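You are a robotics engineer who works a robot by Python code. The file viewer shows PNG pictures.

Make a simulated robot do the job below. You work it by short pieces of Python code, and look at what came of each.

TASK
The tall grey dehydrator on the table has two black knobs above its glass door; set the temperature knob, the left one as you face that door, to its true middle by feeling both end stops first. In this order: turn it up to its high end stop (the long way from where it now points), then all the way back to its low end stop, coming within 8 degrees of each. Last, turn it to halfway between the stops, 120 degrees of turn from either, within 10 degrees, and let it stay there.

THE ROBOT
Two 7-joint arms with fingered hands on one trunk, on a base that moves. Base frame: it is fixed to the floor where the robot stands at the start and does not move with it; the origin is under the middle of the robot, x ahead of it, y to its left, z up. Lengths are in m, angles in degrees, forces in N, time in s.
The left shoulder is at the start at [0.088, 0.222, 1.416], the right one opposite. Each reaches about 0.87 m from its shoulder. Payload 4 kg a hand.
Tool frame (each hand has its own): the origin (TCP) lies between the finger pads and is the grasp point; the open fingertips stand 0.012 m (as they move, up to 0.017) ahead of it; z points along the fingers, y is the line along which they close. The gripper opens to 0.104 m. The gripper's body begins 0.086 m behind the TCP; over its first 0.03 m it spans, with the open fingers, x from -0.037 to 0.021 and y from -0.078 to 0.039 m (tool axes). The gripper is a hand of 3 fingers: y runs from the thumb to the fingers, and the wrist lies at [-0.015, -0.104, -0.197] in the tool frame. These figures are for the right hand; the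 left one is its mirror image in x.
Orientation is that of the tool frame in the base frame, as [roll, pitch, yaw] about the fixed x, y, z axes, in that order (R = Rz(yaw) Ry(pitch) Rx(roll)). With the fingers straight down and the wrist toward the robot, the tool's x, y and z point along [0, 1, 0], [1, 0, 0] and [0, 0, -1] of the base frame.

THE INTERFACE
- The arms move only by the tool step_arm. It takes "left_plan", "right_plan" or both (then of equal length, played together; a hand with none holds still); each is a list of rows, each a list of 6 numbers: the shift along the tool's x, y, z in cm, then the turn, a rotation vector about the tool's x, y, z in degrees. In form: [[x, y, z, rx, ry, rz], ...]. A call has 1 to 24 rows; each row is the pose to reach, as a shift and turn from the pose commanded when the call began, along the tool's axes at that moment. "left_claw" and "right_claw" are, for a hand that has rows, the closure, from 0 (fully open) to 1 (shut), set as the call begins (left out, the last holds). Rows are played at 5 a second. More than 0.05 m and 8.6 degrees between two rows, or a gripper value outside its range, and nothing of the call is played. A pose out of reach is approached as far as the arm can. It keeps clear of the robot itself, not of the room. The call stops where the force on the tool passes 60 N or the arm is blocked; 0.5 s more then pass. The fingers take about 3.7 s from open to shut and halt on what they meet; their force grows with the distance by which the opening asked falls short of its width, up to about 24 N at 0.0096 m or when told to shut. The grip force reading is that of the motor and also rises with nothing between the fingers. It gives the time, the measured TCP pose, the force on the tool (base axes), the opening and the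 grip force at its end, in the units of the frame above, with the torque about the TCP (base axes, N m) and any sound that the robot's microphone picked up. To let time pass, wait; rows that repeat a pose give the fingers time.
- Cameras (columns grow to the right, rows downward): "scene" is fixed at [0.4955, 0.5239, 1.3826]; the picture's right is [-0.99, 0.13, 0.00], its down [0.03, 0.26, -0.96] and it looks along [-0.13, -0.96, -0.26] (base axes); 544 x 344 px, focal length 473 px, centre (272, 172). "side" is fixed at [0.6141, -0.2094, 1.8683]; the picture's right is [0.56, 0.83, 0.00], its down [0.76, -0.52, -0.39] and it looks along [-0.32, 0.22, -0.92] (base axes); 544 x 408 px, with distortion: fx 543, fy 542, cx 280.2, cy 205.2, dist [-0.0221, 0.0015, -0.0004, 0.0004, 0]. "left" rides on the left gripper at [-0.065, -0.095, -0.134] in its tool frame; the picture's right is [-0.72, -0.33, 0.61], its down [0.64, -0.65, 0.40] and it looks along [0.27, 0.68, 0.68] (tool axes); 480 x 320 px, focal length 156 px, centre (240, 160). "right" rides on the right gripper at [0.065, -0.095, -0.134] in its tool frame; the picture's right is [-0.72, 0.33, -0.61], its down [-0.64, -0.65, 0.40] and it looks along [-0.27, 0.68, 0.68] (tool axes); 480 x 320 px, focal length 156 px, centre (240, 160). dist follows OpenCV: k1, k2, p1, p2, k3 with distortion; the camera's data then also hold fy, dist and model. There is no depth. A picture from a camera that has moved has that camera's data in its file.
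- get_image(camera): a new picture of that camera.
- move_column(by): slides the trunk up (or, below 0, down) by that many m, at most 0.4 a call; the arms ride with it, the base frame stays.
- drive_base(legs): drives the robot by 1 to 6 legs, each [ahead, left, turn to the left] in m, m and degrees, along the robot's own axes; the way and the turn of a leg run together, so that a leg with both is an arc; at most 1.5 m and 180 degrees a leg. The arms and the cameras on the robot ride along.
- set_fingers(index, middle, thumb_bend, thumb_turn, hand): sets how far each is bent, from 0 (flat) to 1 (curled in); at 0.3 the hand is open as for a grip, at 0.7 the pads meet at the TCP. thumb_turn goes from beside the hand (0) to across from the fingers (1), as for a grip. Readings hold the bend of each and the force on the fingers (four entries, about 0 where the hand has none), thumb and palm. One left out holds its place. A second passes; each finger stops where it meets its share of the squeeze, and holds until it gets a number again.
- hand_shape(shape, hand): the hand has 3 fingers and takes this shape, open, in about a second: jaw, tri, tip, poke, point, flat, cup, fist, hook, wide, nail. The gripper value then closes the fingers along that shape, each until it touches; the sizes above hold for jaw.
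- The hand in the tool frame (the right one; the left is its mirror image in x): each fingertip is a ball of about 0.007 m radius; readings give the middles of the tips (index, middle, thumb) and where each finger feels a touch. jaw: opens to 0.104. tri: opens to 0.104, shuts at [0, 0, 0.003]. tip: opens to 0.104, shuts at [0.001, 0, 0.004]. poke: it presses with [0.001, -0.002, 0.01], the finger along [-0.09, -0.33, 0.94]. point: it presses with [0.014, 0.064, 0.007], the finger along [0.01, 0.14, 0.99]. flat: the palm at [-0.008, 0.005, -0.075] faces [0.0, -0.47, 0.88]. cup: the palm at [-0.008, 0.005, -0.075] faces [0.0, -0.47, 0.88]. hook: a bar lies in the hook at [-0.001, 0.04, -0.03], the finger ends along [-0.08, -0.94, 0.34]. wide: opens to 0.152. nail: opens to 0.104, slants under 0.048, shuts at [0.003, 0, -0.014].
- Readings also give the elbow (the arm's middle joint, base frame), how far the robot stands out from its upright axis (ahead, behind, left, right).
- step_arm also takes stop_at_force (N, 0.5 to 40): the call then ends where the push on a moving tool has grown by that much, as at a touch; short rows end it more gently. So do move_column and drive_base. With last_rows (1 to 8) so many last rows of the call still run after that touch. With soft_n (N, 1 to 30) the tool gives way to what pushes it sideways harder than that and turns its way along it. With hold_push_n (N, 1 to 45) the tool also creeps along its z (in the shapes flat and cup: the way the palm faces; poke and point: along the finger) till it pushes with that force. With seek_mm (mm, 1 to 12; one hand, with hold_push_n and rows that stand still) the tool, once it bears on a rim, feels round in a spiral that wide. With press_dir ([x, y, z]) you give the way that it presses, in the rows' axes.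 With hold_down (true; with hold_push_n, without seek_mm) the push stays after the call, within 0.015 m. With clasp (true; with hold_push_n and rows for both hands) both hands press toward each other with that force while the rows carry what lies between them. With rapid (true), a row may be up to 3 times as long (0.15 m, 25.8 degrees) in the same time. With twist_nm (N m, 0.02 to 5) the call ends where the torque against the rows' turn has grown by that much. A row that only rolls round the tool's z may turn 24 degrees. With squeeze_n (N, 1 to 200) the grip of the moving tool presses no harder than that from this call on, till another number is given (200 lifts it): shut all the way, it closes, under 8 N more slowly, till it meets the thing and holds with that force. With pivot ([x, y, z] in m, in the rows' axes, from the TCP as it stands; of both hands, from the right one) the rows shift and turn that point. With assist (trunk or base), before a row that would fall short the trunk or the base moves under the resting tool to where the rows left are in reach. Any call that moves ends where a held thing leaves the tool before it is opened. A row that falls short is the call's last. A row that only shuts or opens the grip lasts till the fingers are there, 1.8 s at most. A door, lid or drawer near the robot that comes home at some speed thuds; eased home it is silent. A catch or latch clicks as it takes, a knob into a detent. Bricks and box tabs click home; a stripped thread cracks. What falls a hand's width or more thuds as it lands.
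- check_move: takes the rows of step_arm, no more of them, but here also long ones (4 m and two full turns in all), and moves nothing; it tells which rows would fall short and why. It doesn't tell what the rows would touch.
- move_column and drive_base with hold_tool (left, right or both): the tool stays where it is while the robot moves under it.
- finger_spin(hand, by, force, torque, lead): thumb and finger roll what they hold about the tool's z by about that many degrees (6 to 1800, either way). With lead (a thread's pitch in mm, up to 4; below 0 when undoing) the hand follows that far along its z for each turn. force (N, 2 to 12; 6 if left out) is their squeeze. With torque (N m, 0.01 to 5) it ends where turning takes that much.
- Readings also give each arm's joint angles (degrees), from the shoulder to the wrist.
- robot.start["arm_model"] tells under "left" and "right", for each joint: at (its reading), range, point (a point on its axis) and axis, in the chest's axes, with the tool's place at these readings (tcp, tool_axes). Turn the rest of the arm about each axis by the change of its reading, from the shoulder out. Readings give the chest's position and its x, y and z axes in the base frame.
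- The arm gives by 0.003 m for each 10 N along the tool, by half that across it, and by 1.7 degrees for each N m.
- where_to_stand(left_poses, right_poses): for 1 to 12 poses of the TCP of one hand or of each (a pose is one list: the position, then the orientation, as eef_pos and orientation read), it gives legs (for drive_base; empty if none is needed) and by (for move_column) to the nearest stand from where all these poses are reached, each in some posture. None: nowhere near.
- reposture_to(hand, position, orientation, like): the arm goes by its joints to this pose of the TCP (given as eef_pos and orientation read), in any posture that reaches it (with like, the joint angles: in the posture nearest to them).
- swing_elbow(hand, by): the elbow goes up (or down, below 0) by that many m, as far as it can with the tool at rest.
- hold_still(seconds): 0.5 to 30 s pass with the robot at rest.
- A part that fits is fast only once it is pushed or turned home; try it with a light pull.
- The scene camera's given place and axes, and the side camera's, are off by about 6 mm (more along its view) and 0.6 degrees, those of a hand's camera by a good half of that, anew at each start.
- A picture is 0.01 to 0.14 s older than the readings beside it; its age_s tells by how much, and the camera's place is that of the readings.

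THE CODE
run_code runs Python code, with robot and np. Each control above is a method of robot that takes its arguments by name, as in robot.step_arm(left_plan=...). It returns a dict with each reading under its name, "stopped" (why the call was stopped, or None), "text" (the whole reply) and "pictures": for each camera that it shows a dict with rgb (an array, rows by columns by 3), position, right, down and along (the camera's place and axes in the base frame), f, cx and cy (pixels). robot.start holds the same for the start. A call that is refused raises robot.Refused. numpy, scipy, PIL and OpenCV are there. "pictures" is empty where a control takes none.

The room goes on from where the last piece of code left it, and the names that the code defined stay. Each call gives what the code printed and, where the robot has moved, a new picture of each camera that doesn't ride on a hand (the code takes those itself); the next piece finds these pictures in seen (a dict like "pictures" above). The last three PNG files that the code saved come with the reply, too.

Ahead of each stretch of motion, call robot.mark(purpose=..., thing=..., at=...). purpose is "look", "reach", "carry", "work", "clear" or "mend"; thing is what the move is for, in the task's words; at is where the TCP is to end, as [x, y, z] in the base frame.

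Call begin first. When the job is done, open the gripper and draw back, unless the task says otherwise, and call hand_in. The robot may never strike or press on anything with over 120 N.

Request:
begin()

```text
The code runs in /workdir/runs/start0.
time_s: 0.0
left_eef_pos: [0.6115, -0.0309, 1.2468]
left_orientation: [-180.0, -0.1, 90.0]
left_wrist_force: [-0.2, -0.4, 0.2]
left_moment: [0.0, 0.0, 0.0]
left_gripper_width: 0.1035
left_finger_force: 0.1
left_shape: jaw
left_bend: [0.3, 0.3, 0.3, 0.97]
left_finger forces: [0.0, 0.1, 0.0, 0.1, 0.0, 0.0]
left_fingertips: [[-0.0062, 0.058, 0.0029], [0.0109, 0.0585, 0.0045], [0.0005, -0.0583, 0.0023]]
left_joint angles: [58.1, 9.3, -29.9, 93.7, 15.7, -106.9, 47.1]
left_elbow: [0.3694, 0.2095, 1.2603]
right_eef_pos: [0.2068, -0.3113, 0.9781]
right_orientation: [-179.8, -0.1, 89.9]
right_wrist_force: [-0.2, 0.5, -0.4]
right_moment: [0.03, -0.01, -0.01]
right_gripper_width: 0.1037
right_finger_force: 0.2
right_shape: jaw
right_bend: [0.3, 0.3, 0.3, 0.97]
right_finger forces: [0.1, 0.1, 0.1, 0.0, 0.1, 0.0]
right_fingertips: [[0.0064, 0.0578, 0.0033], [-0.0106, 0.0587, 0.004], [-0.0004, -0.0589, 0.0017]]
right_joint angles: [-60.0, 16.5, 6.8, 142.1, 28.5, -47.4, -9.3]
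right_elbow: [-0.2118, -0.2763, 1.2421]
trunk travel left (down, up): [-0.822, 0.118]
robot x, y, heading: [-0.0018, 0.0018, 0.2]
stands out: [0.687, 0.305, 0.298, 0.37]
chest position: [0.0029, -0.0021, 1.405]
chest axes: [[1.0, 0.0, -0.0013], [0.0, 1.0, 0.001], [0.0013, -0.001, 1.0]]
at 0 s; pictures: scene, side
```

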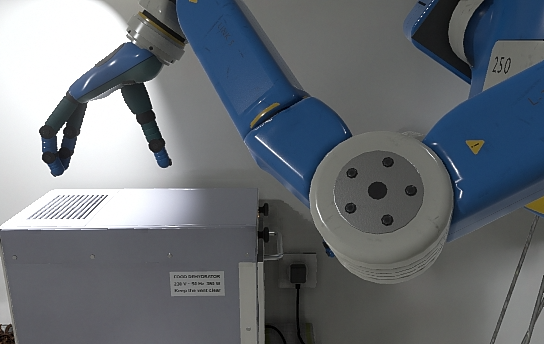

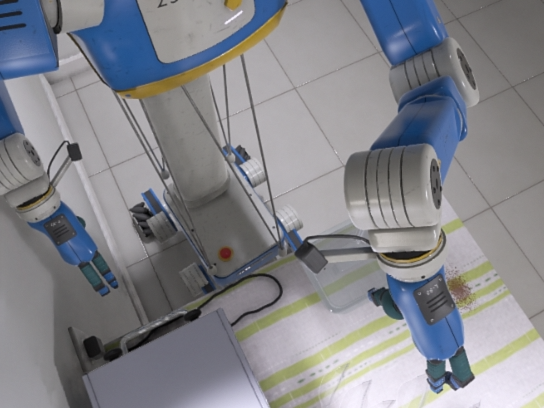

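```python
from PIL import Image
import json
print({k:(v if k not in('pictures','text') else None) for k,v in robot.start.items()})
def save(p,name,s=2):
    im=Image.fromarray(p['rgb']); im=im.resize((im.width*s,im.height*s),Image.LANCZOS); im.save(name)
P={}
for c in ['scene','side','left','right']:
    r=robot.get_image(camera=c)
    P[c]=r['pictures'][c]
    print(c,{k:v for k,v in P[c].items() if k!='rgb'})
    save(P[c],c+'.png',3 if c in('left','right') else 2)
```

```text
{'stopped': None, 'text': None, 'time_s': 0.0, 'left_eef_pos': [0.6115, -0.0309, 1.2468], 'left_orientation': [-180.0, -0.1, 90.0], 'left_wrist_force': [-0.2, -0.4, 0.2], 'left_moment': [0.0, 0.0, 0.0], 'left_gripper_width': 0.1035, 'left_finger_force': 0.1, 'left_shape': 'jaw', 'left_bend': [0.3, 0.3, 0.3, 0.97], 'left_finger forces': [0.0, 0.1, 0.0, 0.1, 0.0, 0.0], 'left_fingertips': [[-0.0062, 0.058, 0.0029], [0.0109, 0.0585, 0.0045], [0.0005, -0.0583, 0.0023]], 'left_joint angles': [58.1, 9.3, -29.9, 93.7, 15.7, -106.9, 47.1], 'left_elbow': [0.3694, 0.2095, 1.2603], 'right_eef_pos': [0.2068, -0.3113, 0.9781], 'right_orientation': [-179.8, -0.1, 89.9], 'right_wrist_force': [-0.2, 0.5, -0.4], 'right_moment': [0.03, -0.01, -0.01], 'right_gripper_width': 0.1037, 'right_finger_force': 0.2, 'right_shape': 'jaw', 'right_bend': [0.3, 0.3, 0.3, 0.97], 'right_finger forces': [0.1, 0.1, 0.1, 0.0, 0.1, 0.0], 'right_fingertips': [[0.0064, 0.0578, 0.0033], [-0.0106, 0.0587, 0.004], [-0.0004, -0.0589, 0.0017]], 'right_joint angles': [-60.0, 16.5, 6.8, 142.1, 28.5, -47.4, -9.3], 'right_elbow': [-0.2118, -0.2763, 1.2421], 'trunk travel left (down, up)': [-0.822, 0.118], 'robot x, y, heading': [-0.0018, 0.0018, 0.2], 'stands out': [0.687, 0.305, 0.298, 0.37], 'chest position': [0.0029, -0.0021, 1.405], 'chest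 axes': [[1.0, 0.0, -0.0013], [0.0, 1.0, 0.001], [0.0013, -0.001, 1.0]], 'pictures': None, 'arm_model': {'left': {'at': [58.07, 9.32, -29.95, 93.69, 15.66, -106.95, 47.09], 'range': [[-66.0, 170.0], [-23.0, 147.0], [-147.0, 147.0], [2.0, 144.0], [-164.0, 164.0], [-115.0, 115.0], [-172.0, 172.0]], 'point': [[0.0682, 0.1564, 0.0008], [0.0858, 0.2236, 0.0101], [0.1665, 0.2258, -0.0418], [0.367, 0.2101, -0.1449], [0.4282, 0.1378, -0.0959], [0.5032, -0.0145, 0.0402], [0.5364, -0.0146, -0.0036]], 'axis': [[0.0004, -0.9556, -0.2946], [0.5278, -0.25, 0.8117], [-0.8414, -0.0235, 0.5399], [-0.3639, -0.7139, -0.5982], [-0.3446, 0.6999, -0.6257], [-0.5841, -0.6816, -0.4408], [-0.6026, 0.0002, 0.7981]], 'slides': [False, False, False, False, False, False, False], 'tcp': [0.6079, -0.0297, -0.1569], 'tool_axes': [[-0.0007, 1.0, -0.0008], [1.0, 0.0007, 0.001], [0.001, -0.0008, -1.0]]}, 'right': {'at': [-59.98, 16.49, 6.84, 142.08, 28.48, -47.37, -9.31], 'range': [[-66.0, 170.0], [-23.0, 147.0], [-147.0, 147.0], [2.0, 144.0], [-164.0, 164.0], [-115.0, 115.0], [-172.0, 172.0]], 'point': [[0.0682, -0.1536, 0.0011], [0.0503, -0.2205, 0.011], [-0.0328, -0.2336, -0.0353], [-0.2117, -0.2753, -0.167], [-0.1147, -0.2987, -0.2049], [0.1002, -0.3246, -0.2272], [0.1333, -0.3246, -0.271]], 'axis': [[-0.0004, -0.955, 0.2965], [-0.5014, 0.2567, 0.8263], [-0.8652, -0.1367, -0.4825], [-0.0706, -0.9194, 0.387], [0.9876, -0.1189, -0.1023], [-0.1288, -0.9869, -0.0969], [0.6031, -0.0004, -0.7977]], 'slides': [False, False, False, False, False, False, False], 'tcp': [0.2049, -0.3096, -0.4243], 'tool_axes': [[-0.0003, 1.0, -0.0008], [1.0, 0.0003, 0.0016], [0.0016, -0.0008, -1.0]]}}}
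scene {'position': array([0.4955, 0.5239, 1.3826]), 'right': array([-0.9914,  0.1308,  0.    ]), 'down': array([ 0.0343,  0.26  , -0.965 ]), 'along': array([-0.1263, -0.9567, -0.2623]), 'f': 472.6, 'cx': 272.0, 'cy': 172.0, 'age_s': 0.118}
side {'position': array([ 0.6141, -0.2094,  1.8683]), 'right': array([0.5624, 0.8268, 0.    ]), 'down': array([ 0.7622, -0.5185, -0.3875]), 'along': array([-0.3204,  0.2179, -0.9219]), 'f': 543.0, 'cx': 280.2, 'cy': 205.2, 'fy': 542.0, 'dist': array([-0.0221,  0.0015, -0.0004,  0.0004,  0.    ]), 'model': 'radial', 'age_s': 0.113}
left {'position': array([ 0.5161, -0.0978,  1.379 ]), 'right': array([-0.3256, -0.7195, -0.6135]), 'down': array([-0.6538,  0.64  , -0.4035]), 'along': array([ 0.683 ,  0.2697, -0.6788]), 'f': 156.0, 'cx': 240.0, 'cy': 160.0, 'age_s': 0.113}
right {'position': array([ 0.1116, -0.2475,  1.1121]), 'right': array([ 0.3272, -0.7199,  0.6121]), 'down': array([-0.6527, -0.6405, -0.4045]), 'along': array([ 0.6833, -0.2672, -0.6794]), 'f': 156.0, 'cx': 240.0, 'cy': 160.0, 'age_s': 0.129}
at 0 s; pictures: side.png, left.png, right.png
```

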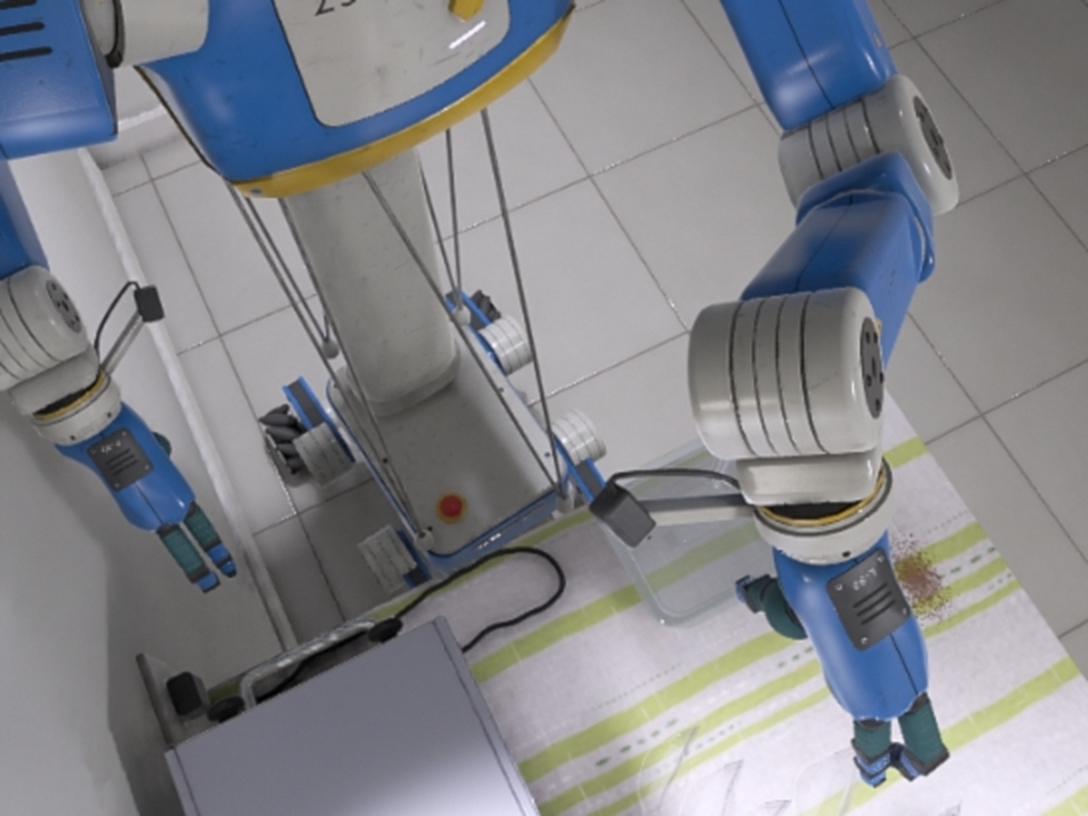

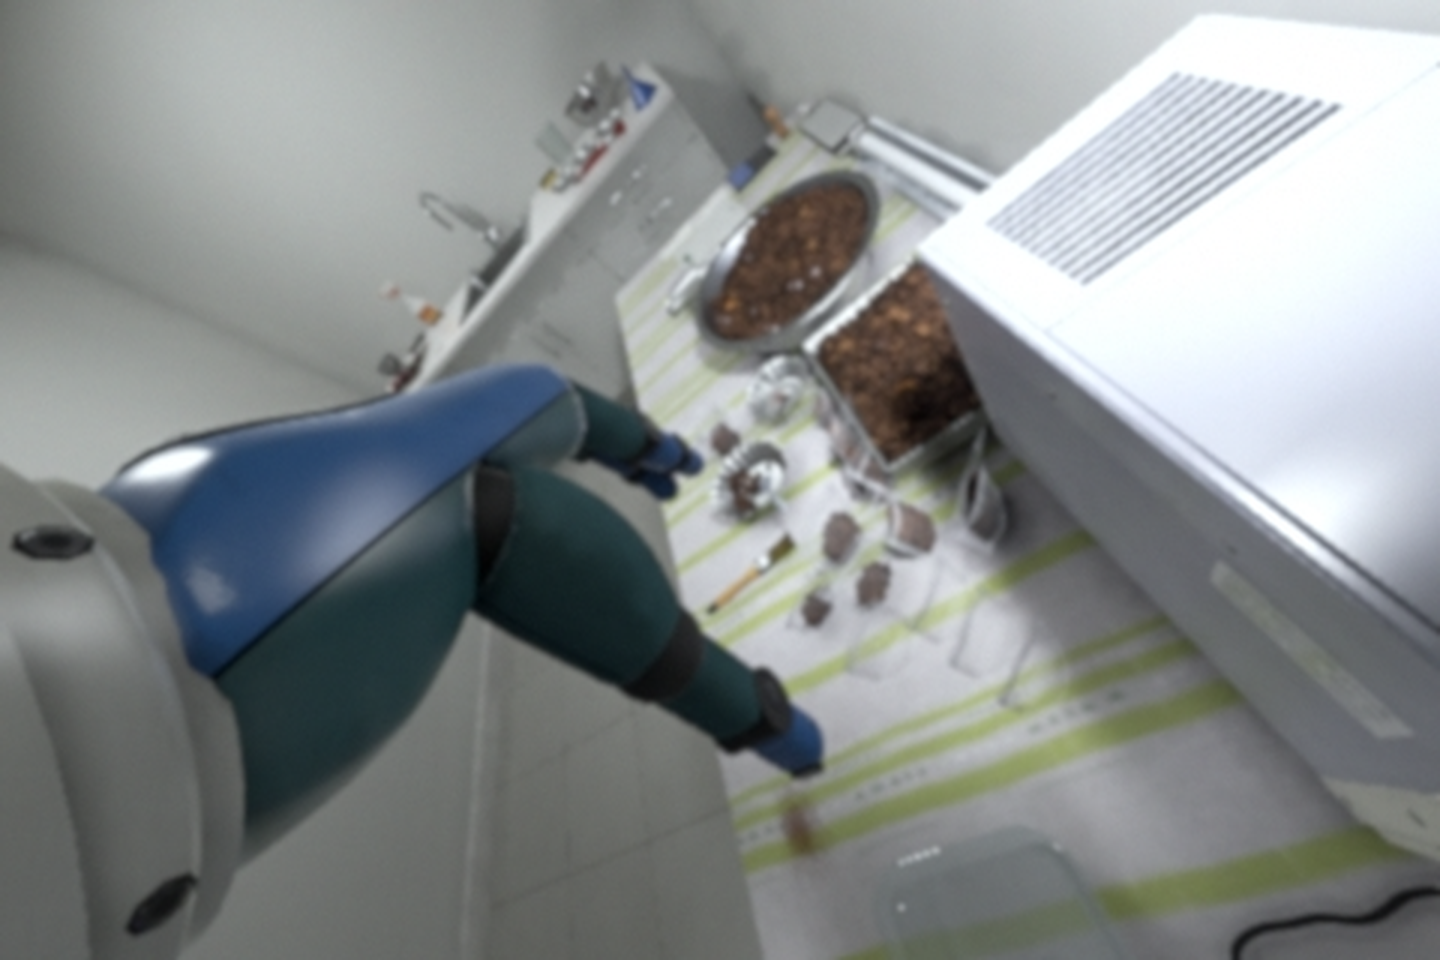

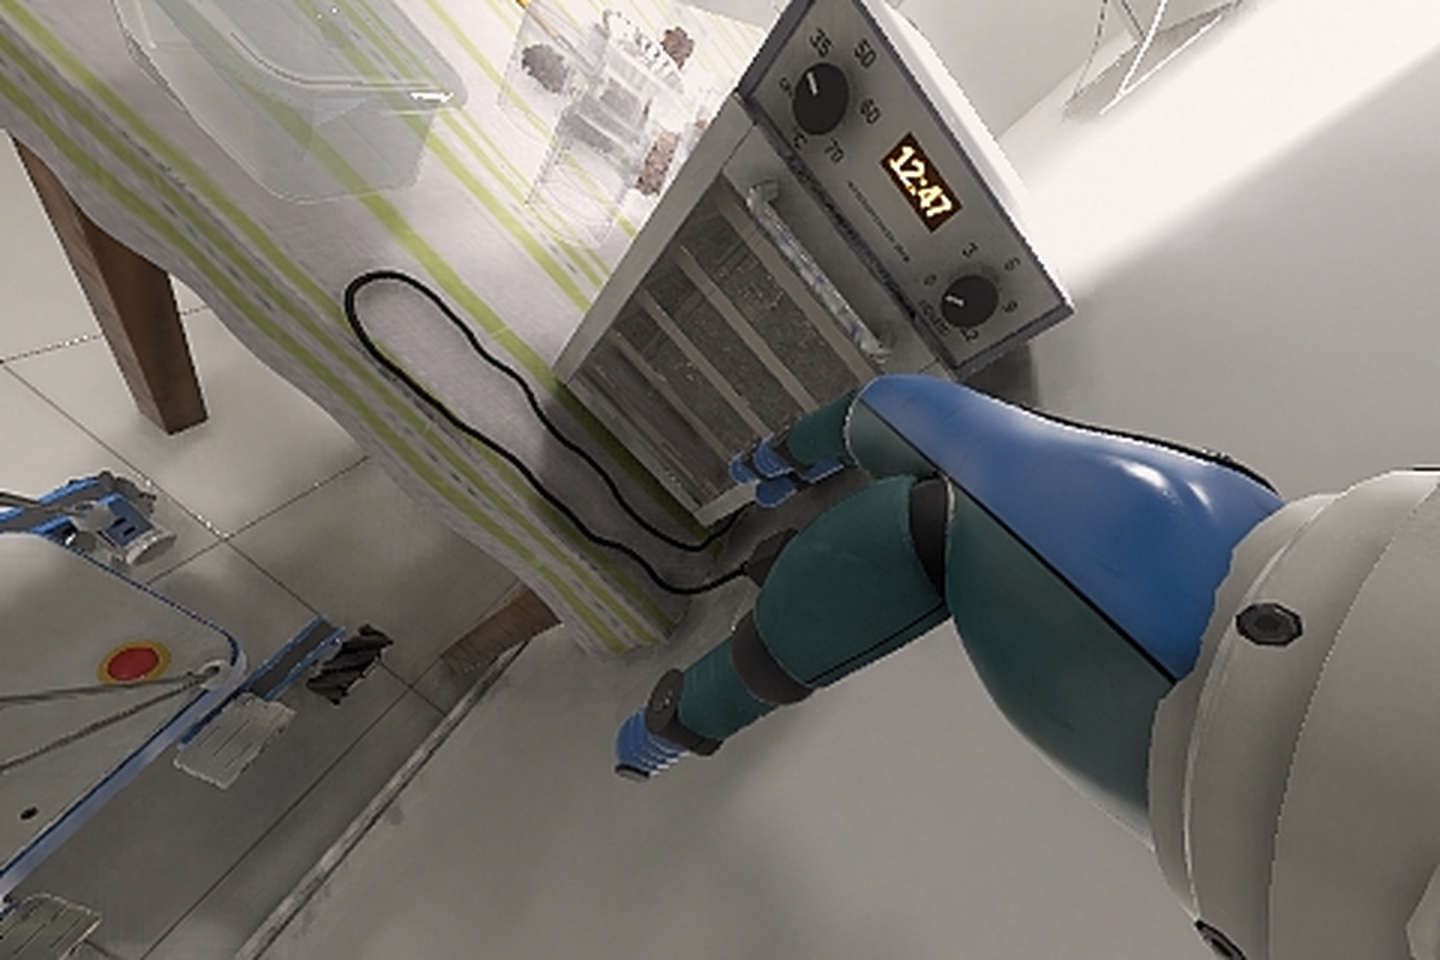

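```python
def crop(p,name,x0,y0,x1,y1,s):
    im=Image.fromarray(p['rgb']).crop((x0,y0,x1,y1)); im=im.resize((im.width*s,im.height*s),Image.BICUBIC); im.save(name)
def avg(c,n=6):
    ims=[]
    for i in range(n):
        p=robot.get_image(camera=c)['pictures'][c]; ims.append(p['rgb'].astype(float))
    p=dict(p); p['rgb']=np.clip(np.mean(ims,0),0,255).astype(np.uint8); return p
P0={c:avg(c) for c in ['scene','side','right']}
crop(P0['scene'],'a.png',220,170,320,290,10)
crop(P0['side'],'b.png',70,290,250,408,7)
crop(P0['right'],'c.png',240,0,370,130,9)
```

```text
at 0 s; pictures: a.png, b.png, c.png
```

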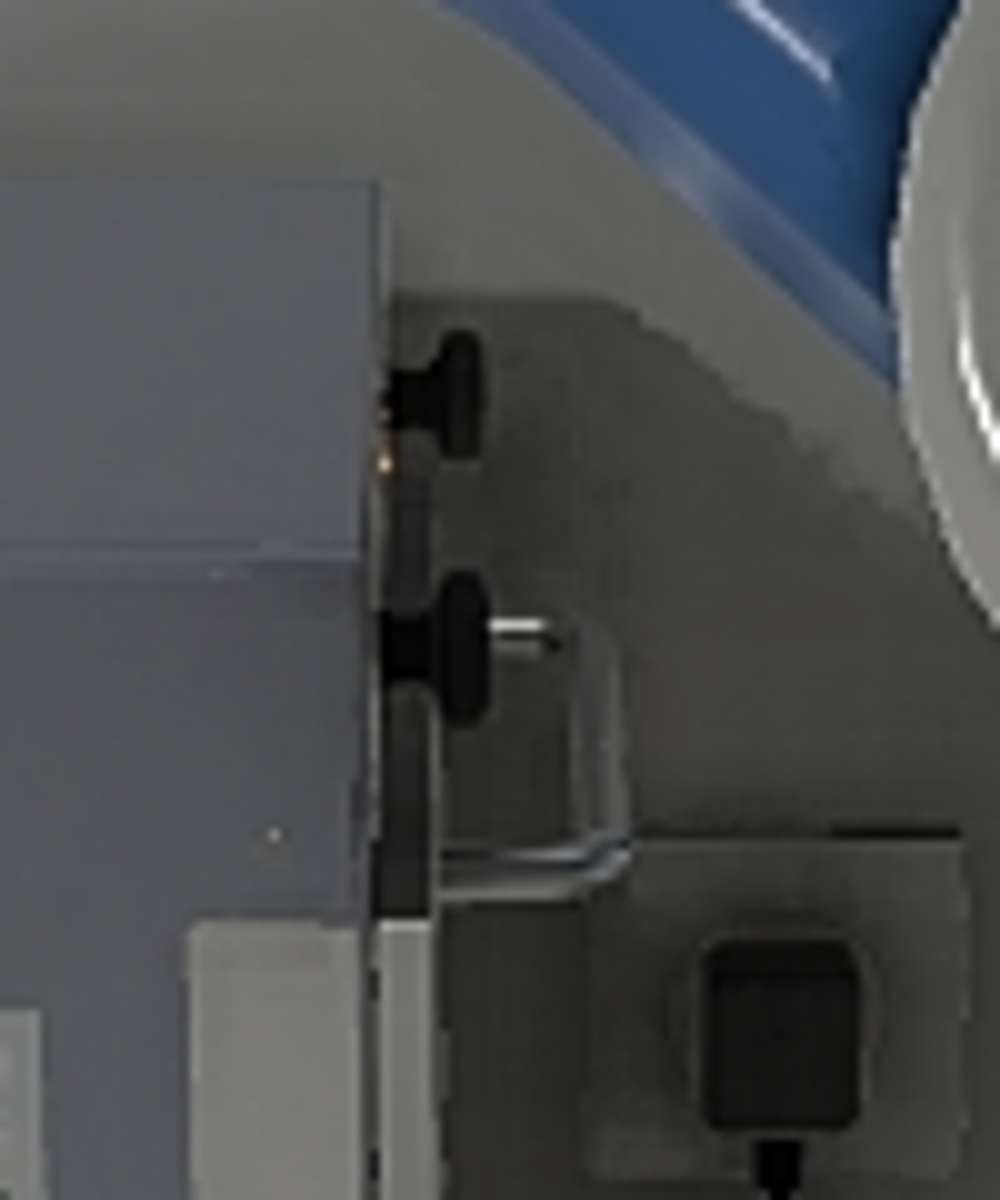

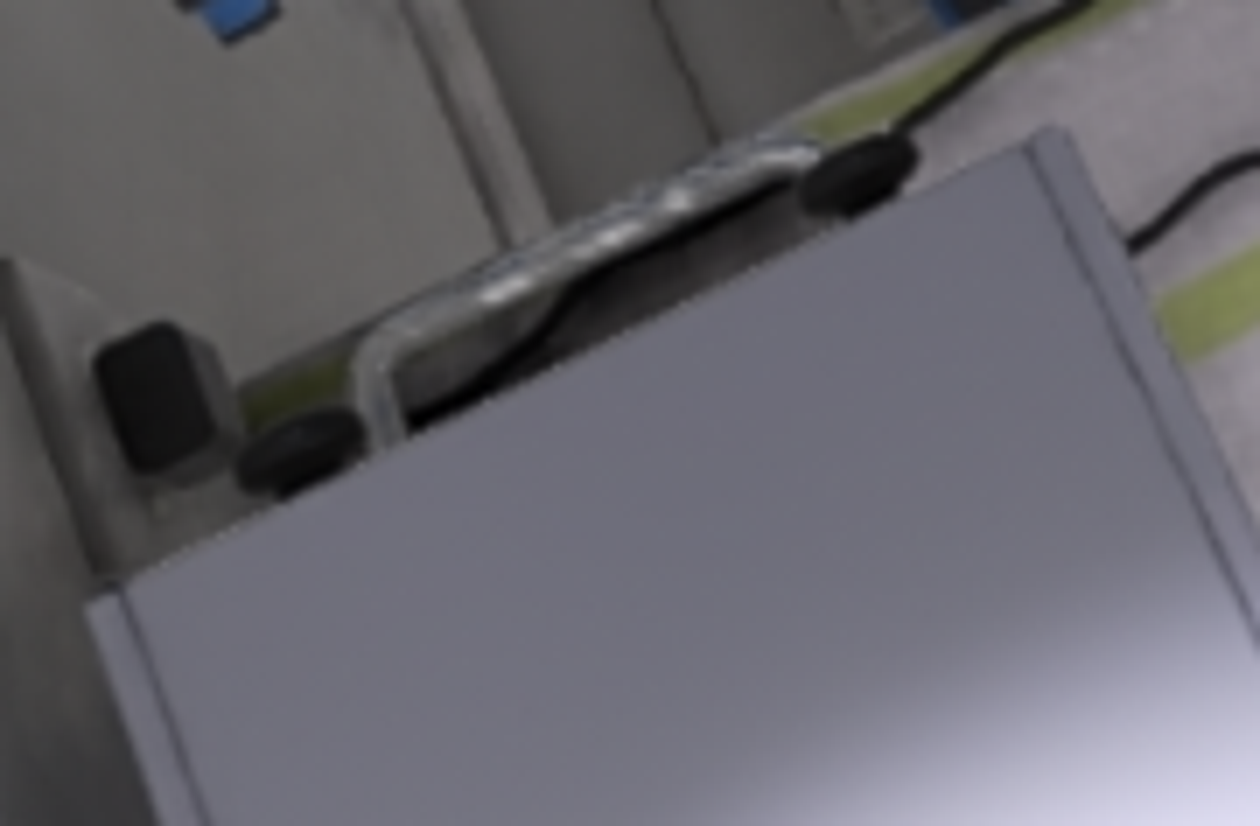

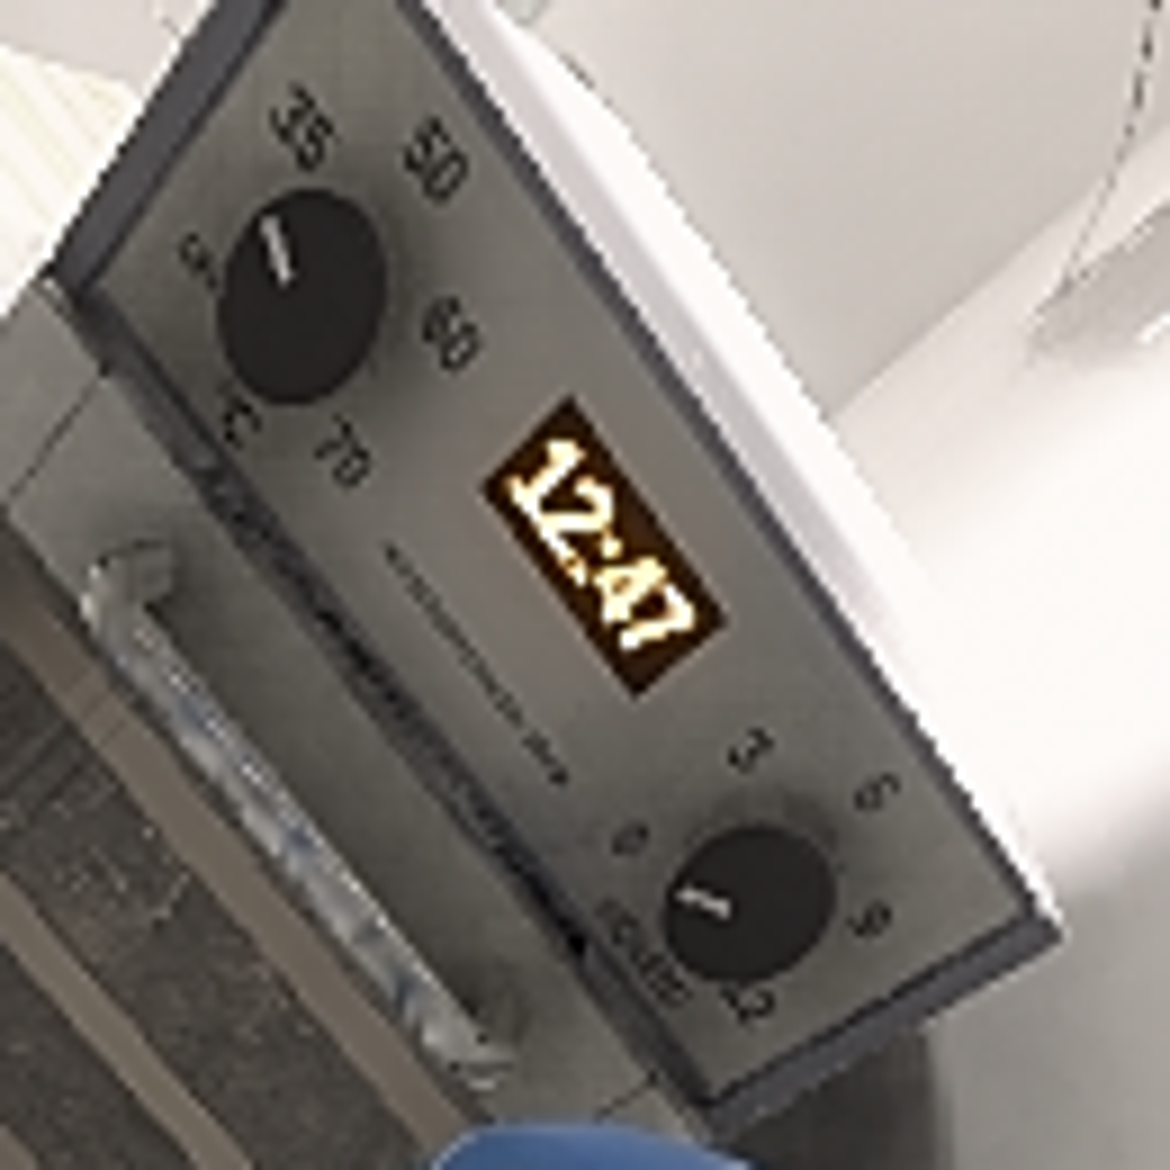

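```python
import cv2
def ray(p,u,v):
    if 'dist' in p:
        K=np.array([[p['f'],0,p['cx']],[0,p['fy'],p['cy']],[0,0,1]])
        x,y=cv2.undistortPoints(np.array([[[u,v]]],float),K,np.array(p['dist']))[0,0]
    else:
        x,y=(u-p['cx'])/p['f'],(v-p['cy'])/p['f']
    d=p['along']+x*p['right']+y*p['down']
    return np.array(p['position']),d/np.linalg.norm(d)
def tri(rs):
    A=np.zeros((3,3));b=np.zeros(3)
    for o,d in rs:
        M=np.eye(3)-np.outer(d,d);A+=M;b+=M@o
    X=np.linalg.solve(A,b)
    return X,[np.round((np.eye(3)-np.outer(d,d))@(o-X)*1000,1) for o,d in rs]
def proj(p,X):
    d=np.array(X)-p['position'];z=d@p['along']
    return np.array([p['cx']+p['f']*(d@p['right'])/z,p['cy']+p.get('fy',p['f'])*(d@p['down'])/z])
sc=lambda x,y:ray(P0['scene'],220+x/10,170+y/10)
sd=lambda x,y:ray(P0['side'],70+x/7,290+y/7)
rt=lambda x,y:ray(P0['right'],240+x/9,y/9)
print('K1',tri([sc(463,648),sd(858,176),rt(303,296)]))
print('K2',tri([sc(462,395),sd(300,452),rt(750,903)]))
print('top right corner',tri([sc(378,182),sd(88,603),rt(1062,930)]))
print('top left corner',tri([sc(365,570),sd(1058,122)]))
print('handle L',tri([sc(610,865),sd(790,150),rt(105,600)]))
print('handle R',tri([sc(595,640),sd(375,345),rt(480,1075)]))
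```

```text
K1 (array([ 0.40690176, -0.22589343,  1.06362908]), [array([-0.6, -0.6,  1.7]), array([ 0.9, -0.5, -0.2]), array([-0.3,  1.2, -1.5])])
K2 (array([ 0.39194922, -0.35122565,  1.06400998]), [array([-0.5, -0.7,  2.1]), array([ 0.6, -0.1, -0.1]), array([-0.1,  0.8, -1.9])])
top right corner (array([ 0.40388642, -0.39330178,  1.09627861]), [array([-0.3, -0.4,  1.5]), array([ 0. , -0.3,  0.1]), array([ 0.3,  0.7, -1.6])])
top left corner (array([ 0.4283273 , -0.18618855,  1.09648261]), [array([-1.3,  0. ,  0.3]), array([ 1.3, -0. , -0.3])])
handle L (array([ 0.38048926, -0.23493643,  1.01741386]), [array([-1.3, -0.5,  1.4]), array([ 1.8, -2.1, -0.4]), array([-0.5,  2.6, -1. ])])
handle R (array([ 0.36693311, -0.33738386,  1.01682945]), [array([-0.2, -0.7,  1.6]), array([ 1.1,  2.2, -0.7]), array([-0.9, -1.6, -1. ])])
at 0 s; pictures: none, as the robot has not moved
```

```python
from scipy.spatial.transform import Rotation as Rot
K1=np.array([0.4069,-0.2255,1.0630])
yaw=np.radians(-6.8)
n=np.array([np.cos(yaw),np.sin(yaw),0]); up=np.array([0,0,1.]); rgt=np.cross(n,up)
def onplane(r,X0,nn):
    o,d=r; return o+d*((X0-o)@nn)/(d@nn)
def rectify(p,X0,u0,u1,v0,v1,s,name=None,grid=True):
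    us=np.arange(u0,u1,1/s); vs=np.arange(v1,v0,-1/s)
    U,V=np.meshgrid(us,vs)
    X=X0+U[...,None]*rgt/1000+V[...,None]*up/1000-p['position']
    z=X@p['along']
    mx=p['cx']+p['f']*(X@p['right'])/z-0.5; my=p['cy']+p['f']*(X@p['down'])/z-0.5
    im=cv2.remap(p['rgb'],mx.astype(np.float32),my.astype(np.float32),cv2.INTER_CUBIC)
    if grid:
        c=(int(-u0*s),int(v1*s))
        cv2.drawMarker(im,c,(255,0,0),cv2.MARKER_CROSS,15,1); cv2.circle(im,c,int(13.3*s),(0,255,0),1)
    if name: Image.fromarray(im).save(name)
    return im
rectify(P0['right'],K1-0.0045*n,-60,180,-80,50,5,'a.png')
rectify(P0['right'],K1+0.0145*n,-60,180,-80,50,5,'b.png')
for uv in [(100,165),(295,645),(200,400)]:
    print('floor',onplane(ray(P0['side'],uv[0]/2,uv[1]/2),np.zeros(3),up))
print('plug',tri([sc(780,1040),sd(185,400)]))
print('socket corner',tri([sc(965,835),sd(10,258)]))
print('door top left', tri([sc(440,835),rt(45,275)]))
crop(P0['scene'],'c.png',20,0,220,190,6)
```

```text
floor [-1.02959627 -0.24657107  0.        ]
floor [ 0.07032616 -0.39007273  0.        ]
floor [-0.43352924 -0.31580555  0.        ]
plug (array([ 0.3174871 , -0.39902994,  0.89614805]), [array([-1.2,  0. ,  0.3]), array([ 1.2, -0. , -0.3])])
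socket corner (array([ 0.27479695, -0.41121183,  0.93648056]), [array([-1.5,  0.1,  0.5]), array([ 1.5, -0.1, -0.5])])
door top left (array([ 0.41191943, -0.19220772,  1.03960394]), [array([ 2.1, -2.9,  5.8]), array([-2.1,  2.9, -5.8])])
at 0 s; pictures: a.png, b.png, c.png
```

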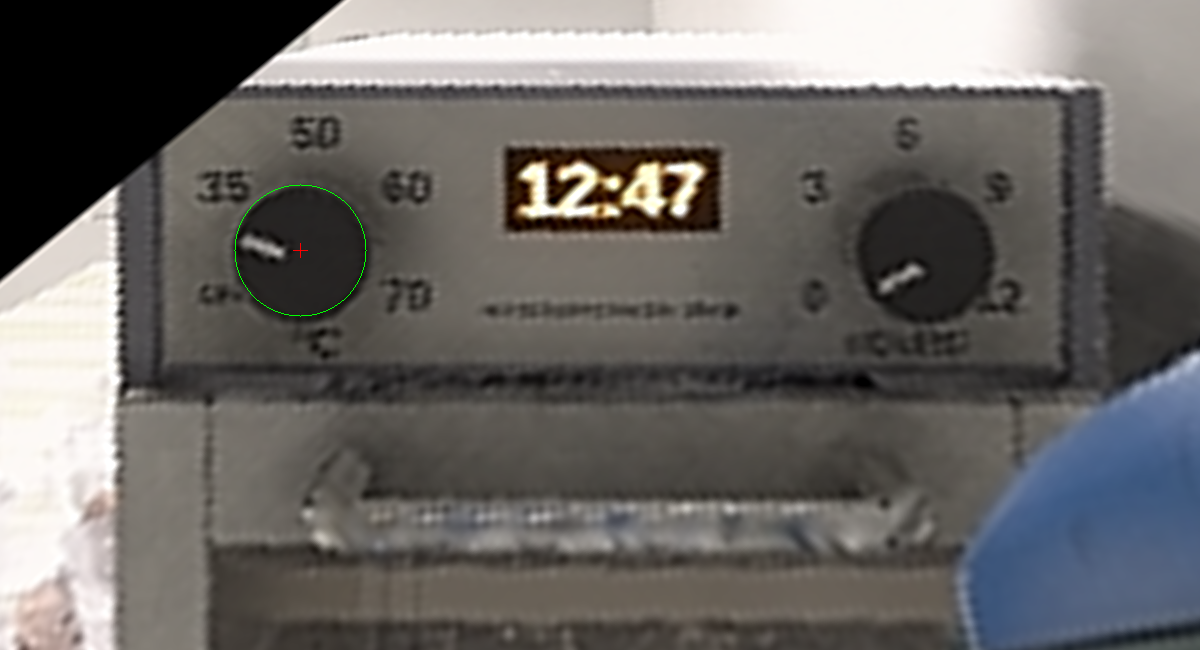

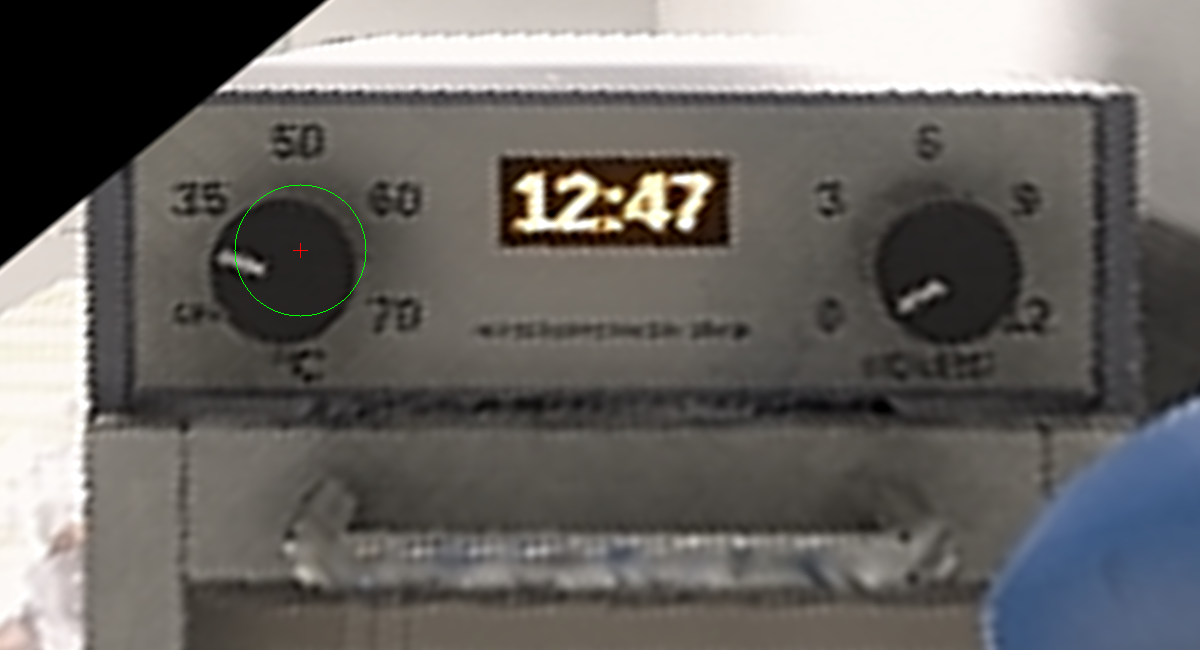

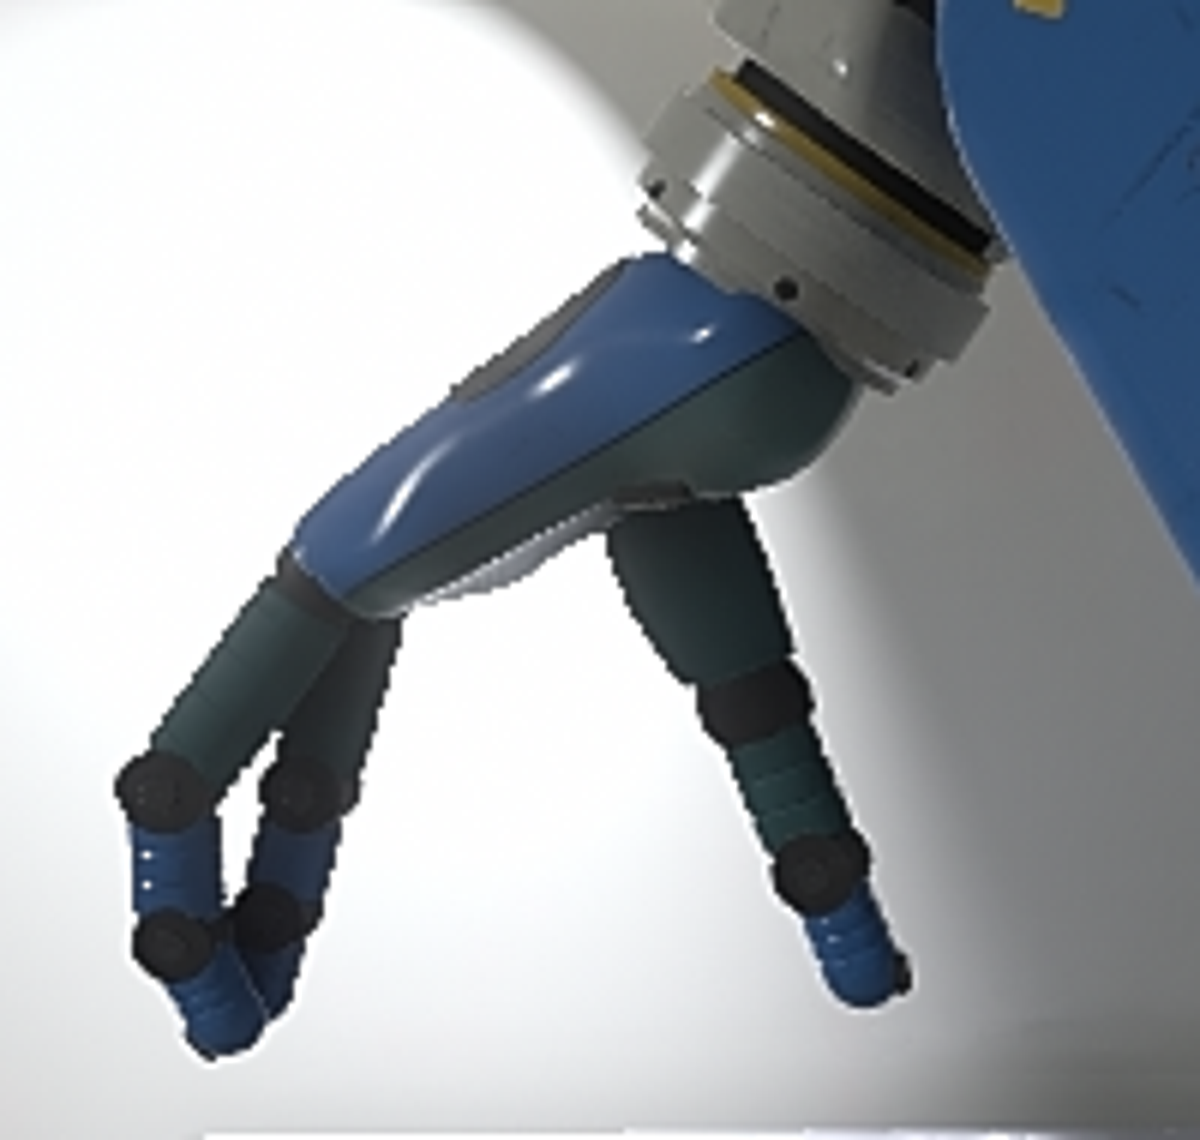

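```python
def Rtool(phi):
    a=np.radians(phi); y=np.cos(a)*up+np.sin(a)*rgt; return np.column_stack([np.cross(y,n),y,n])
def Rof(o): return Rot.from_euler('xyz',o,degrees=True).as_matrix()
def row(p0,R0,p,R):
    return list(np.round(np.r_[R0.T@(np.array(p)-p0)*100,Rot.from_matrix(R0.T@R).as_rotvec(degrees=True)],3))
S=robot.start
def chk(hand,poses,S=S):
    p0=np.array(S[hand+'_eef_pos']);R0=Rof(S[hand+'_orientation'])
    rows=[row(p0,R0,p,R) for p,R in poses]
    try:
        r=robot.check_move(**{hand+'_plan':rows}); return r
    except robot.Refused as e: return {'text':'REFUSED '+str(e)}
for hand in ['left','right']:
    for f0 in [-105,-78,-30,0]:
        poses=[(K1-0.08*n,Rtool(f0)),(K1,Rtool(f0))]+[(K1,Rtool(f0+d)) for d in [40,80,120,160,200,160,120,80,40,0,-45]]
        if hand=='left': poses=[(np.array([0.35,-0.1,1.2]),Rtool(0))]+poses
        r=chk(hand,poses); print(hand,f0,r['text'],'\n')
print(r.keys())
```

```text
left -105 left hand would fall short: row 2, 3, 4, 5, 6, 7, 10, 11, 12, 13, 14 (row 2: the arm would meet the robot's body; short by 0.153 m and 99.0 degrees; no clear posture reaches the last pose from here; it does with the base -0.071 m ahead and -0.071 to the left; it does with the tool turned by [1.0, 7.0, -13.0] degrees about the base axes; with assist the robot looks for a place from which the rows are in reach)
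left fingertips at the last pose, as now bent (base frame): [[0.412, -0.192, 1.017], [0.411, -0.207, 1.008], [0.404, -0.255, 1.116]] 

left -78 left hand would fall short: row 2, 3, 4, 5, 6, 11, 12, 13, 14 (row 2: the arm would meet the robot's body; short by 0.115 m and 54.0 degrees; no clear posture reaches the last pose from here; it does with the base -0.141 m ahead and -0.141 to the left; with assist the robot looks for a place from which the rows are in reach)
left fingertips at the last pose, as now bent (base frame): [[0.414, -0.175, 1.038], [0.414, -0.183, 1.023], [0.401, -0.275, 1.097]] 

left -30 left hand would fall short: row 2, 3, 4, 5, 12, 13, 14 (row 2: the arm would meet the robot's body; short by 0.086 m and 15.0 degrees; no clear posture reaches the last pose from here; it does with the base -0.141 m ahead and -0.141 to the left and the trunk moved by -0.15; with assist the robot looks for a place from which the rows are in reach)
left fingertips at the last pose, as now bent (base frame): [[0.415, -0.172, 1.085], [0.416, -0.167, 1.069], [0.4, -0.283, 1.049]] 

left 0 left hand would fall short: row 2, 3, 4, 8, 9, 13, 14 (row 2: the arm would meet the robot's body; short by 0.053 m and 0.0 degrees; no clear posture reaches the last pose from here; it does with the base -0.071 m ahead and -0.071 to the left and the trunk moved by -0.3; with assist the robot looks for a place from which the rows are in reach)
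left fingertips at the last pose, as now bent (base frame): [[0.413, -0.19, 1.11], [0.415, -0.177, 1.098], [0.402, -0.268, 1.023]] 

right -105 every row is in reach
right fingertips at the last pose, as now bent (base frame): [[0.412, -0.201, 1.013], [0.415, -0.186, 1.021], [0.404, -0.254, 1.118]] 

right -78 every row is in reach
right fingertips at the last pose, as now bent (base frame): [[0.414, -0.18, 1.03], [0.417, -0.17, 1.044], [0.402, -0.274, 1.099]] 

right -30 every row is in reach
right fingertips at the last pose, as now bent (base frame): [[0.416, -0.167, 1.076], [0.416, -0.171, 1.092], [0.401, -0.281, 1.051]] 

right 0 right hand would fall short: row 7, 8 (row 7: joint 3, 5, 7 at its end (1 is at the shoulder); short by 0.003 m and 17.0 degrees; another posture of the arm reaches the last pose; with assist the robot looks for a place from which the rows are in reach)
right fingertips at the last pose, as now bent (base frame): [[0.414, -0.18, 1.103], [0.414, -0.191, 1.116], [0.403, -0.266, 1.025]] 

dict_keys(['stopped', 'text', 'right hand would fall short', 'right fingertips at the last pose, as now bent (base frame)', 'pictures'])
at 0 s; pictures: scene, side
```

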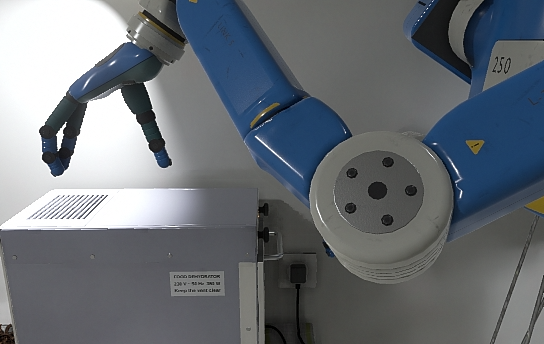

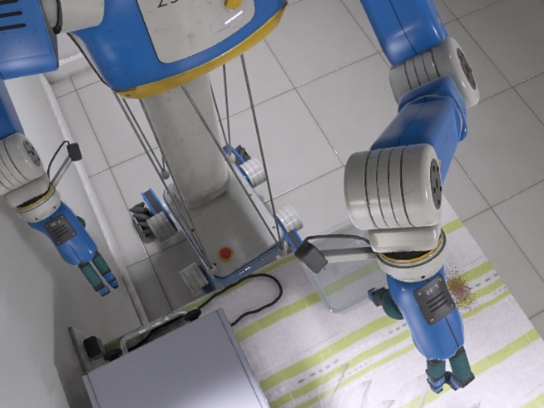

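```python
rr=lambda x,y:ray(P0['right'],x/3,y/3)
for uv in [(238,958),(520,645),(262,958),(530,650)]:
    print('floor',onplane(rr(*uv),np.zeros(3),up))
print('socket far corner',tri([sc(588,838),sd(115,575)]))
# table edge
for uv in [(435,580),(590,505),(925,440),(1088,690)]:
    print('table@0.75',onplane(ray(P0['side'],uv[0]/2,uv[1]/2),np.array([0,0,0.75]),up))
print('dehyd. foot',onplane(rr(555,375),K1+0.004*n,n))
M=S['arm_model']
def fk(hand,q,cp,cR):
    m=M[hand];R=np.eye(3);t=np.zeros(3);pts=[];axs=[]
    for i in range(7):
        p=R@np.array(m['point'][i])+t;a=R@np.array(m['axis'][i]);a/=np.linalg.norm(a)
        pts.append(p);axs.append(a)
        Q=Rot.from_rotvec(a*np.radians(q[i]-m['at'][i])).as_matrix()
        R=Q@R;t=Q@(t-p)+p
    tcp=R@np.array(m['tcp'])+t;Rt=R@np.array(m['tool_axes']).T
    return cR@tcp+cp,cR@Rt,np.array(pts)@cR.T+cp,np.array(axs)@cR.T
def ik(hand,q,p,R,cp,cR,it=30,k=0.0):
    q=np.array(q,float);rg=np.array(M[hand]['range'])
    for _ in range(it):
        t,Rt,pts,axs=fk(hand,q,cp,cR)
        e=np.r_[p-t,0.3*Rot.from_matrix(R@Rt.T).as_rotvec()]
        J=np.vstack([np.cross(axs,t-pts).T,0.3*axs.T])
        w=np.ones(7)
        for _2 in range(3):
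            Jw=J*w;dq=w*(Jw.T@np.linalg.solve(Jw@Jw.T+1e-5*np.eye(6),e))
            bad=((q+np.degrees(dq)<rg[:,0]+1)&(dq<0))|((q+np.degrees(dq)>rg[:,1]-1)&(dq>0))
            if not bad.any():break
            w[bad]=0
        if k and _<3:
            N=np.eye(7)-np.linalg.pinv(J)@J; dq+=k*N@np.radians(rg.mean(1)-q)
        q=np.clip(q+np.degrees(dq),rg[:,0],rg[:,1])
    return q,np.linalg.norm(e)
from scipy.spatial.transform import Slerp
W0=np.array([0.275,-0.421,0]);wn=np.array([0.122,0.9925,0])
cp0=np.array(S['chest position']);cR0=np.array(S['chest axes']).T
def sim(dx,dy,dz,f0,k=0,verbose=False):
    d=np.array([dx,dy,dz]);cp=cp0+d
    q=S['right_joint angles'];p0=np.array(S['right_eef_pos'])+d;R0=Rof(S['right_orientation'])
    sl=Slerp([0,1],Rot.from_matrix([R0,Rtool(f0)]))
    path=[(p0+(K1-0.06*n-p0)*s,sl(s).as_matrix()) for s in np.linspace(0,1,16)]+[(K1-0.03*n,Rtool(f0))]
    path+=[(K1,Rtool(f0+a)) for a in list(range(0,201,10))+list(range(190,-41,-10))+list(range(-30,81,10))]
    out=[]
    for i,(p,R) in enumerate(path):
        q,e=ik('right',q,p,R,cp,cR0,12,k);t,Rt,pts,axs=fk('right',q,cp,cR0)
        out.append([(pts[3]-W0)@wn,(pts[5]-W0)@wn,e])
        if verbose and i%3==0: print(i,np.round(q),np.round(pts[3],3),np.round(pts[5],3),np.round(out[-1],3))
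    out=np.array(out);return out[:,0].min().round(3),out[:,1].min().round(3),out[:,2].max().round(4)
print(sim(0,0,0,-105,0,True))
for d in [(0,0,0),(0,0.08,0),(-0.05,0.1,0),(-0.1,0.1,0),(-0.15,0.1,0),(-0.15,0.15,0)]:
    print(d,sim(*d,-105),sim(*d,-105,0.02))
```

```text
floor [-0.09516359 -0.36365103  0.        ]
floor [ 0.43319586 -0.4377443   0.        ]
floor [-0.08796894 -0.3900777   0.        ]
floor [ 0.43583493 -0.46229033  0.        ]
socket far corner (array([ 0.35648587, -0.4239351 ,  0.93501079]), [array([-1.2,  0. ,  0.3]), array([ 1.2, -0. , -0.3])])
table@0.75 [ 0.31133201 -0.16262398  0.75      ]
table@0.75 [0.3349892  0.01897679 0.75      ]
table@0.75 [0.48183575 0.36844911 0.75      ]
table@0.75 [0.78087576 0.32365247 0.75      ]
dehyd. foot [ 0.41490229 -0.19217347  0.77055647]
0 [-60.  16.   7. 142.  28. -47.  -9.] [-0.209 -0.277  1.237] [ 0.103 -0.327  1.176] [0.084 0.073 0.   ]
3 [-62.   9.  -0. 143.  22. -35. -36.] [-0.214 -0.23   1.237] [ 0.095 -0.287  1.167] [0.13  0.111 0.003]
6 [-63.  14.  -8. 141.  14. -18. -49.] [-0.218 -0.254  1.246] [ 0.09  -0.263  1.153] [0.105 0.134 0.   ]
9 [-59.  22. -13. 137.   5.  -5. -59.] [-0.207 -0.298  1.242] [ 0.093 -0.259  1.132] [0.063 0.139 0.   ]
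12 [-53.  31. -15. 133.  -3.   4. -67.] [-0.179 -0.35   1.233] [ 0.109 -0.27   1.114] [0.015 0.13  0.   ]
15 [-45.  41. -17. 130. -10.  10. -74.] [-0.134 -0.405  1.227] [ 0.14  -0.291  1.105] [-0.035  0.112  0.   ]
18 [-34.  41. -18. 123.  -4.  13. -67.] [-0.083 -0.416  1.194] [ 0.199 -0.304  1.087] [-0.039  0.107  0.   ]
21 [-32.  34. -19. 112.   7.  36. -56.] [-0.079 -0.388  1.169] [ 0.199 -0.302  1.033] [-0.01   0.108  0.   ]
24 [-29.  27. -22. 102.  17.  54. -43.] [-0.066 -0.355  1.143] [ 0.202 -0.274  0.986] [0.024 0.137 0.   ]
27 [-26.  20. -25.  97.  28.  65. -29.] [-0.055 -0.316  1.122] [ 0.208 -0.226  0.96 ] [0.064 0.185 0.   ]
30 [-26.  12. -26.  96.  41.  70. -14.] [-0.051 -0.275  1.111] [ 0.215 -0.172  0.962] [0.105 0.24  0.   ]
33 [-27.   6. -28. 100.  55.  69.  -2.] [-0.057 -0.238  1.11 ] [ 0.22  -0.126  0.991] [0.142 0.286 0.   ]
36 [-31.   0. -29. 108.  71.  63.   7.] [-0.071 -0.204  1.116] [ 0.223 -0.1    1.039] [0.173 0.312 0.   ]
39 [-29.   2. -28. 105.  65.  65.   5.] [-0.066 -0.214  1.113] [ 0.223 -0.106  1.021] [0.164 0.306 0.   ]
42 [-27.   8. -27.  98.  49.  70.  -6.] [-0.054 -0.248  1.109] [ 0.219 -0.139  0.978] [0.131 0.273 0.   ]
45 [-26.  15. -26.  95.  36.  69. -19.] [-0.051 -0.288  1.114] [ 0.213 -0.19   0.958] [0.093 0.222 0.   ]
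48 [-27.  22. -24.  98.  24.  62. -34.] [-0.058 -0.329  1.128] [ 0.206 -0.243  0.966] [0.051 0.168 0.   ]
51 [-30.  30. -21. 105.  14.  48. -48.] [-0.07  -0.367  1.152] [ 0.201 -0.286  1.   ] [0.011 0.125 0.   ]
54 [-33.  37. -18. 115.   4.  29. -60.] [-0.081 -0.399  1.179] [ 0.199 -0.306  1.051] [-0.021  0.105  0.   ]
57 [-34.  43. -18. 126.  -7.   4. -71.] [-0.079 -0.426  1.201] [ 0.2   -0.298  1.105] [-0.048  0.112  0.   ]
60 [-29.  50. -26. 135. -16. -25. -82.] [-0.047 -0.455  1.212] [ 0.204 -0.265  1.148] [-0.073  0.146  0.   ]
63 [-31.  48. -23. 133. -15. -15. -76.] [-0.06  -0.448  1.211] [ 0.202 -0.278  1.135] [-0.068  0.133  0.   ]
66 [-34.  40. -17. 123.  -6.  13. -65.] [-0.084 -0.414  1.193] [ 0.199 -0.304  1.087] [-0.037  0.107  0.   ]
69 [-32.  34. -18. 112.   5.  36. -55.] [-0.081 -0.384  1.168] [ 0.199 -0.302  1.033] [-0.007  0.108  0.   ]
72 [-29.  27. -21. 102.  16.  53. -42.] [-0.068 -0.351  1.142] [ 0.202 -0.274  0.986] [0.028 0.137 0.   ]
(np.float64(-0.077), np.float64(0.073), np.float64(0.0026))
(0, 0, 0) (np.float64(-0.077), np.float64(0.073), np.float64(0.0026)) (np.float64(-0.111), np.float64(0.073), np.float64(0.0026))
(0, 0.08, 0) (np.float64(-0.046), np.float64(0.104), np.float64(0.0)) (np.float64(-0.058), np.float64(0.104), np.float64(0.0))
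(-0.05, 0.1, 0) (np.float64(-0.04), np.float64(0.104), np.float64(0.0)) (np.float64(-0.048), np.float64(0.104), np.float64(0.0))
(-0.1, 0.1, 0) (np.float64(-0.043), np.float64(0.104), np.float64(0.0)) (np.float64(-0.047), np.float64(0.104), np.float64(0.0))
(-0.15, 0.1, 0) (np.float64(-0.04), np.float64(0.104), np.float64(0.0)) (np.float64(-0.042), np.float64(0.104), np.float64(0.0))
(-0.15, 0.15, 0) (np.float64(0.0), np.float64(0.104), np.float64(0.0)) (np.float64(-0.001), np.float64(0.104), np.float64(0.0))
at 0 s; pictures: none, as the robot has not moved
```

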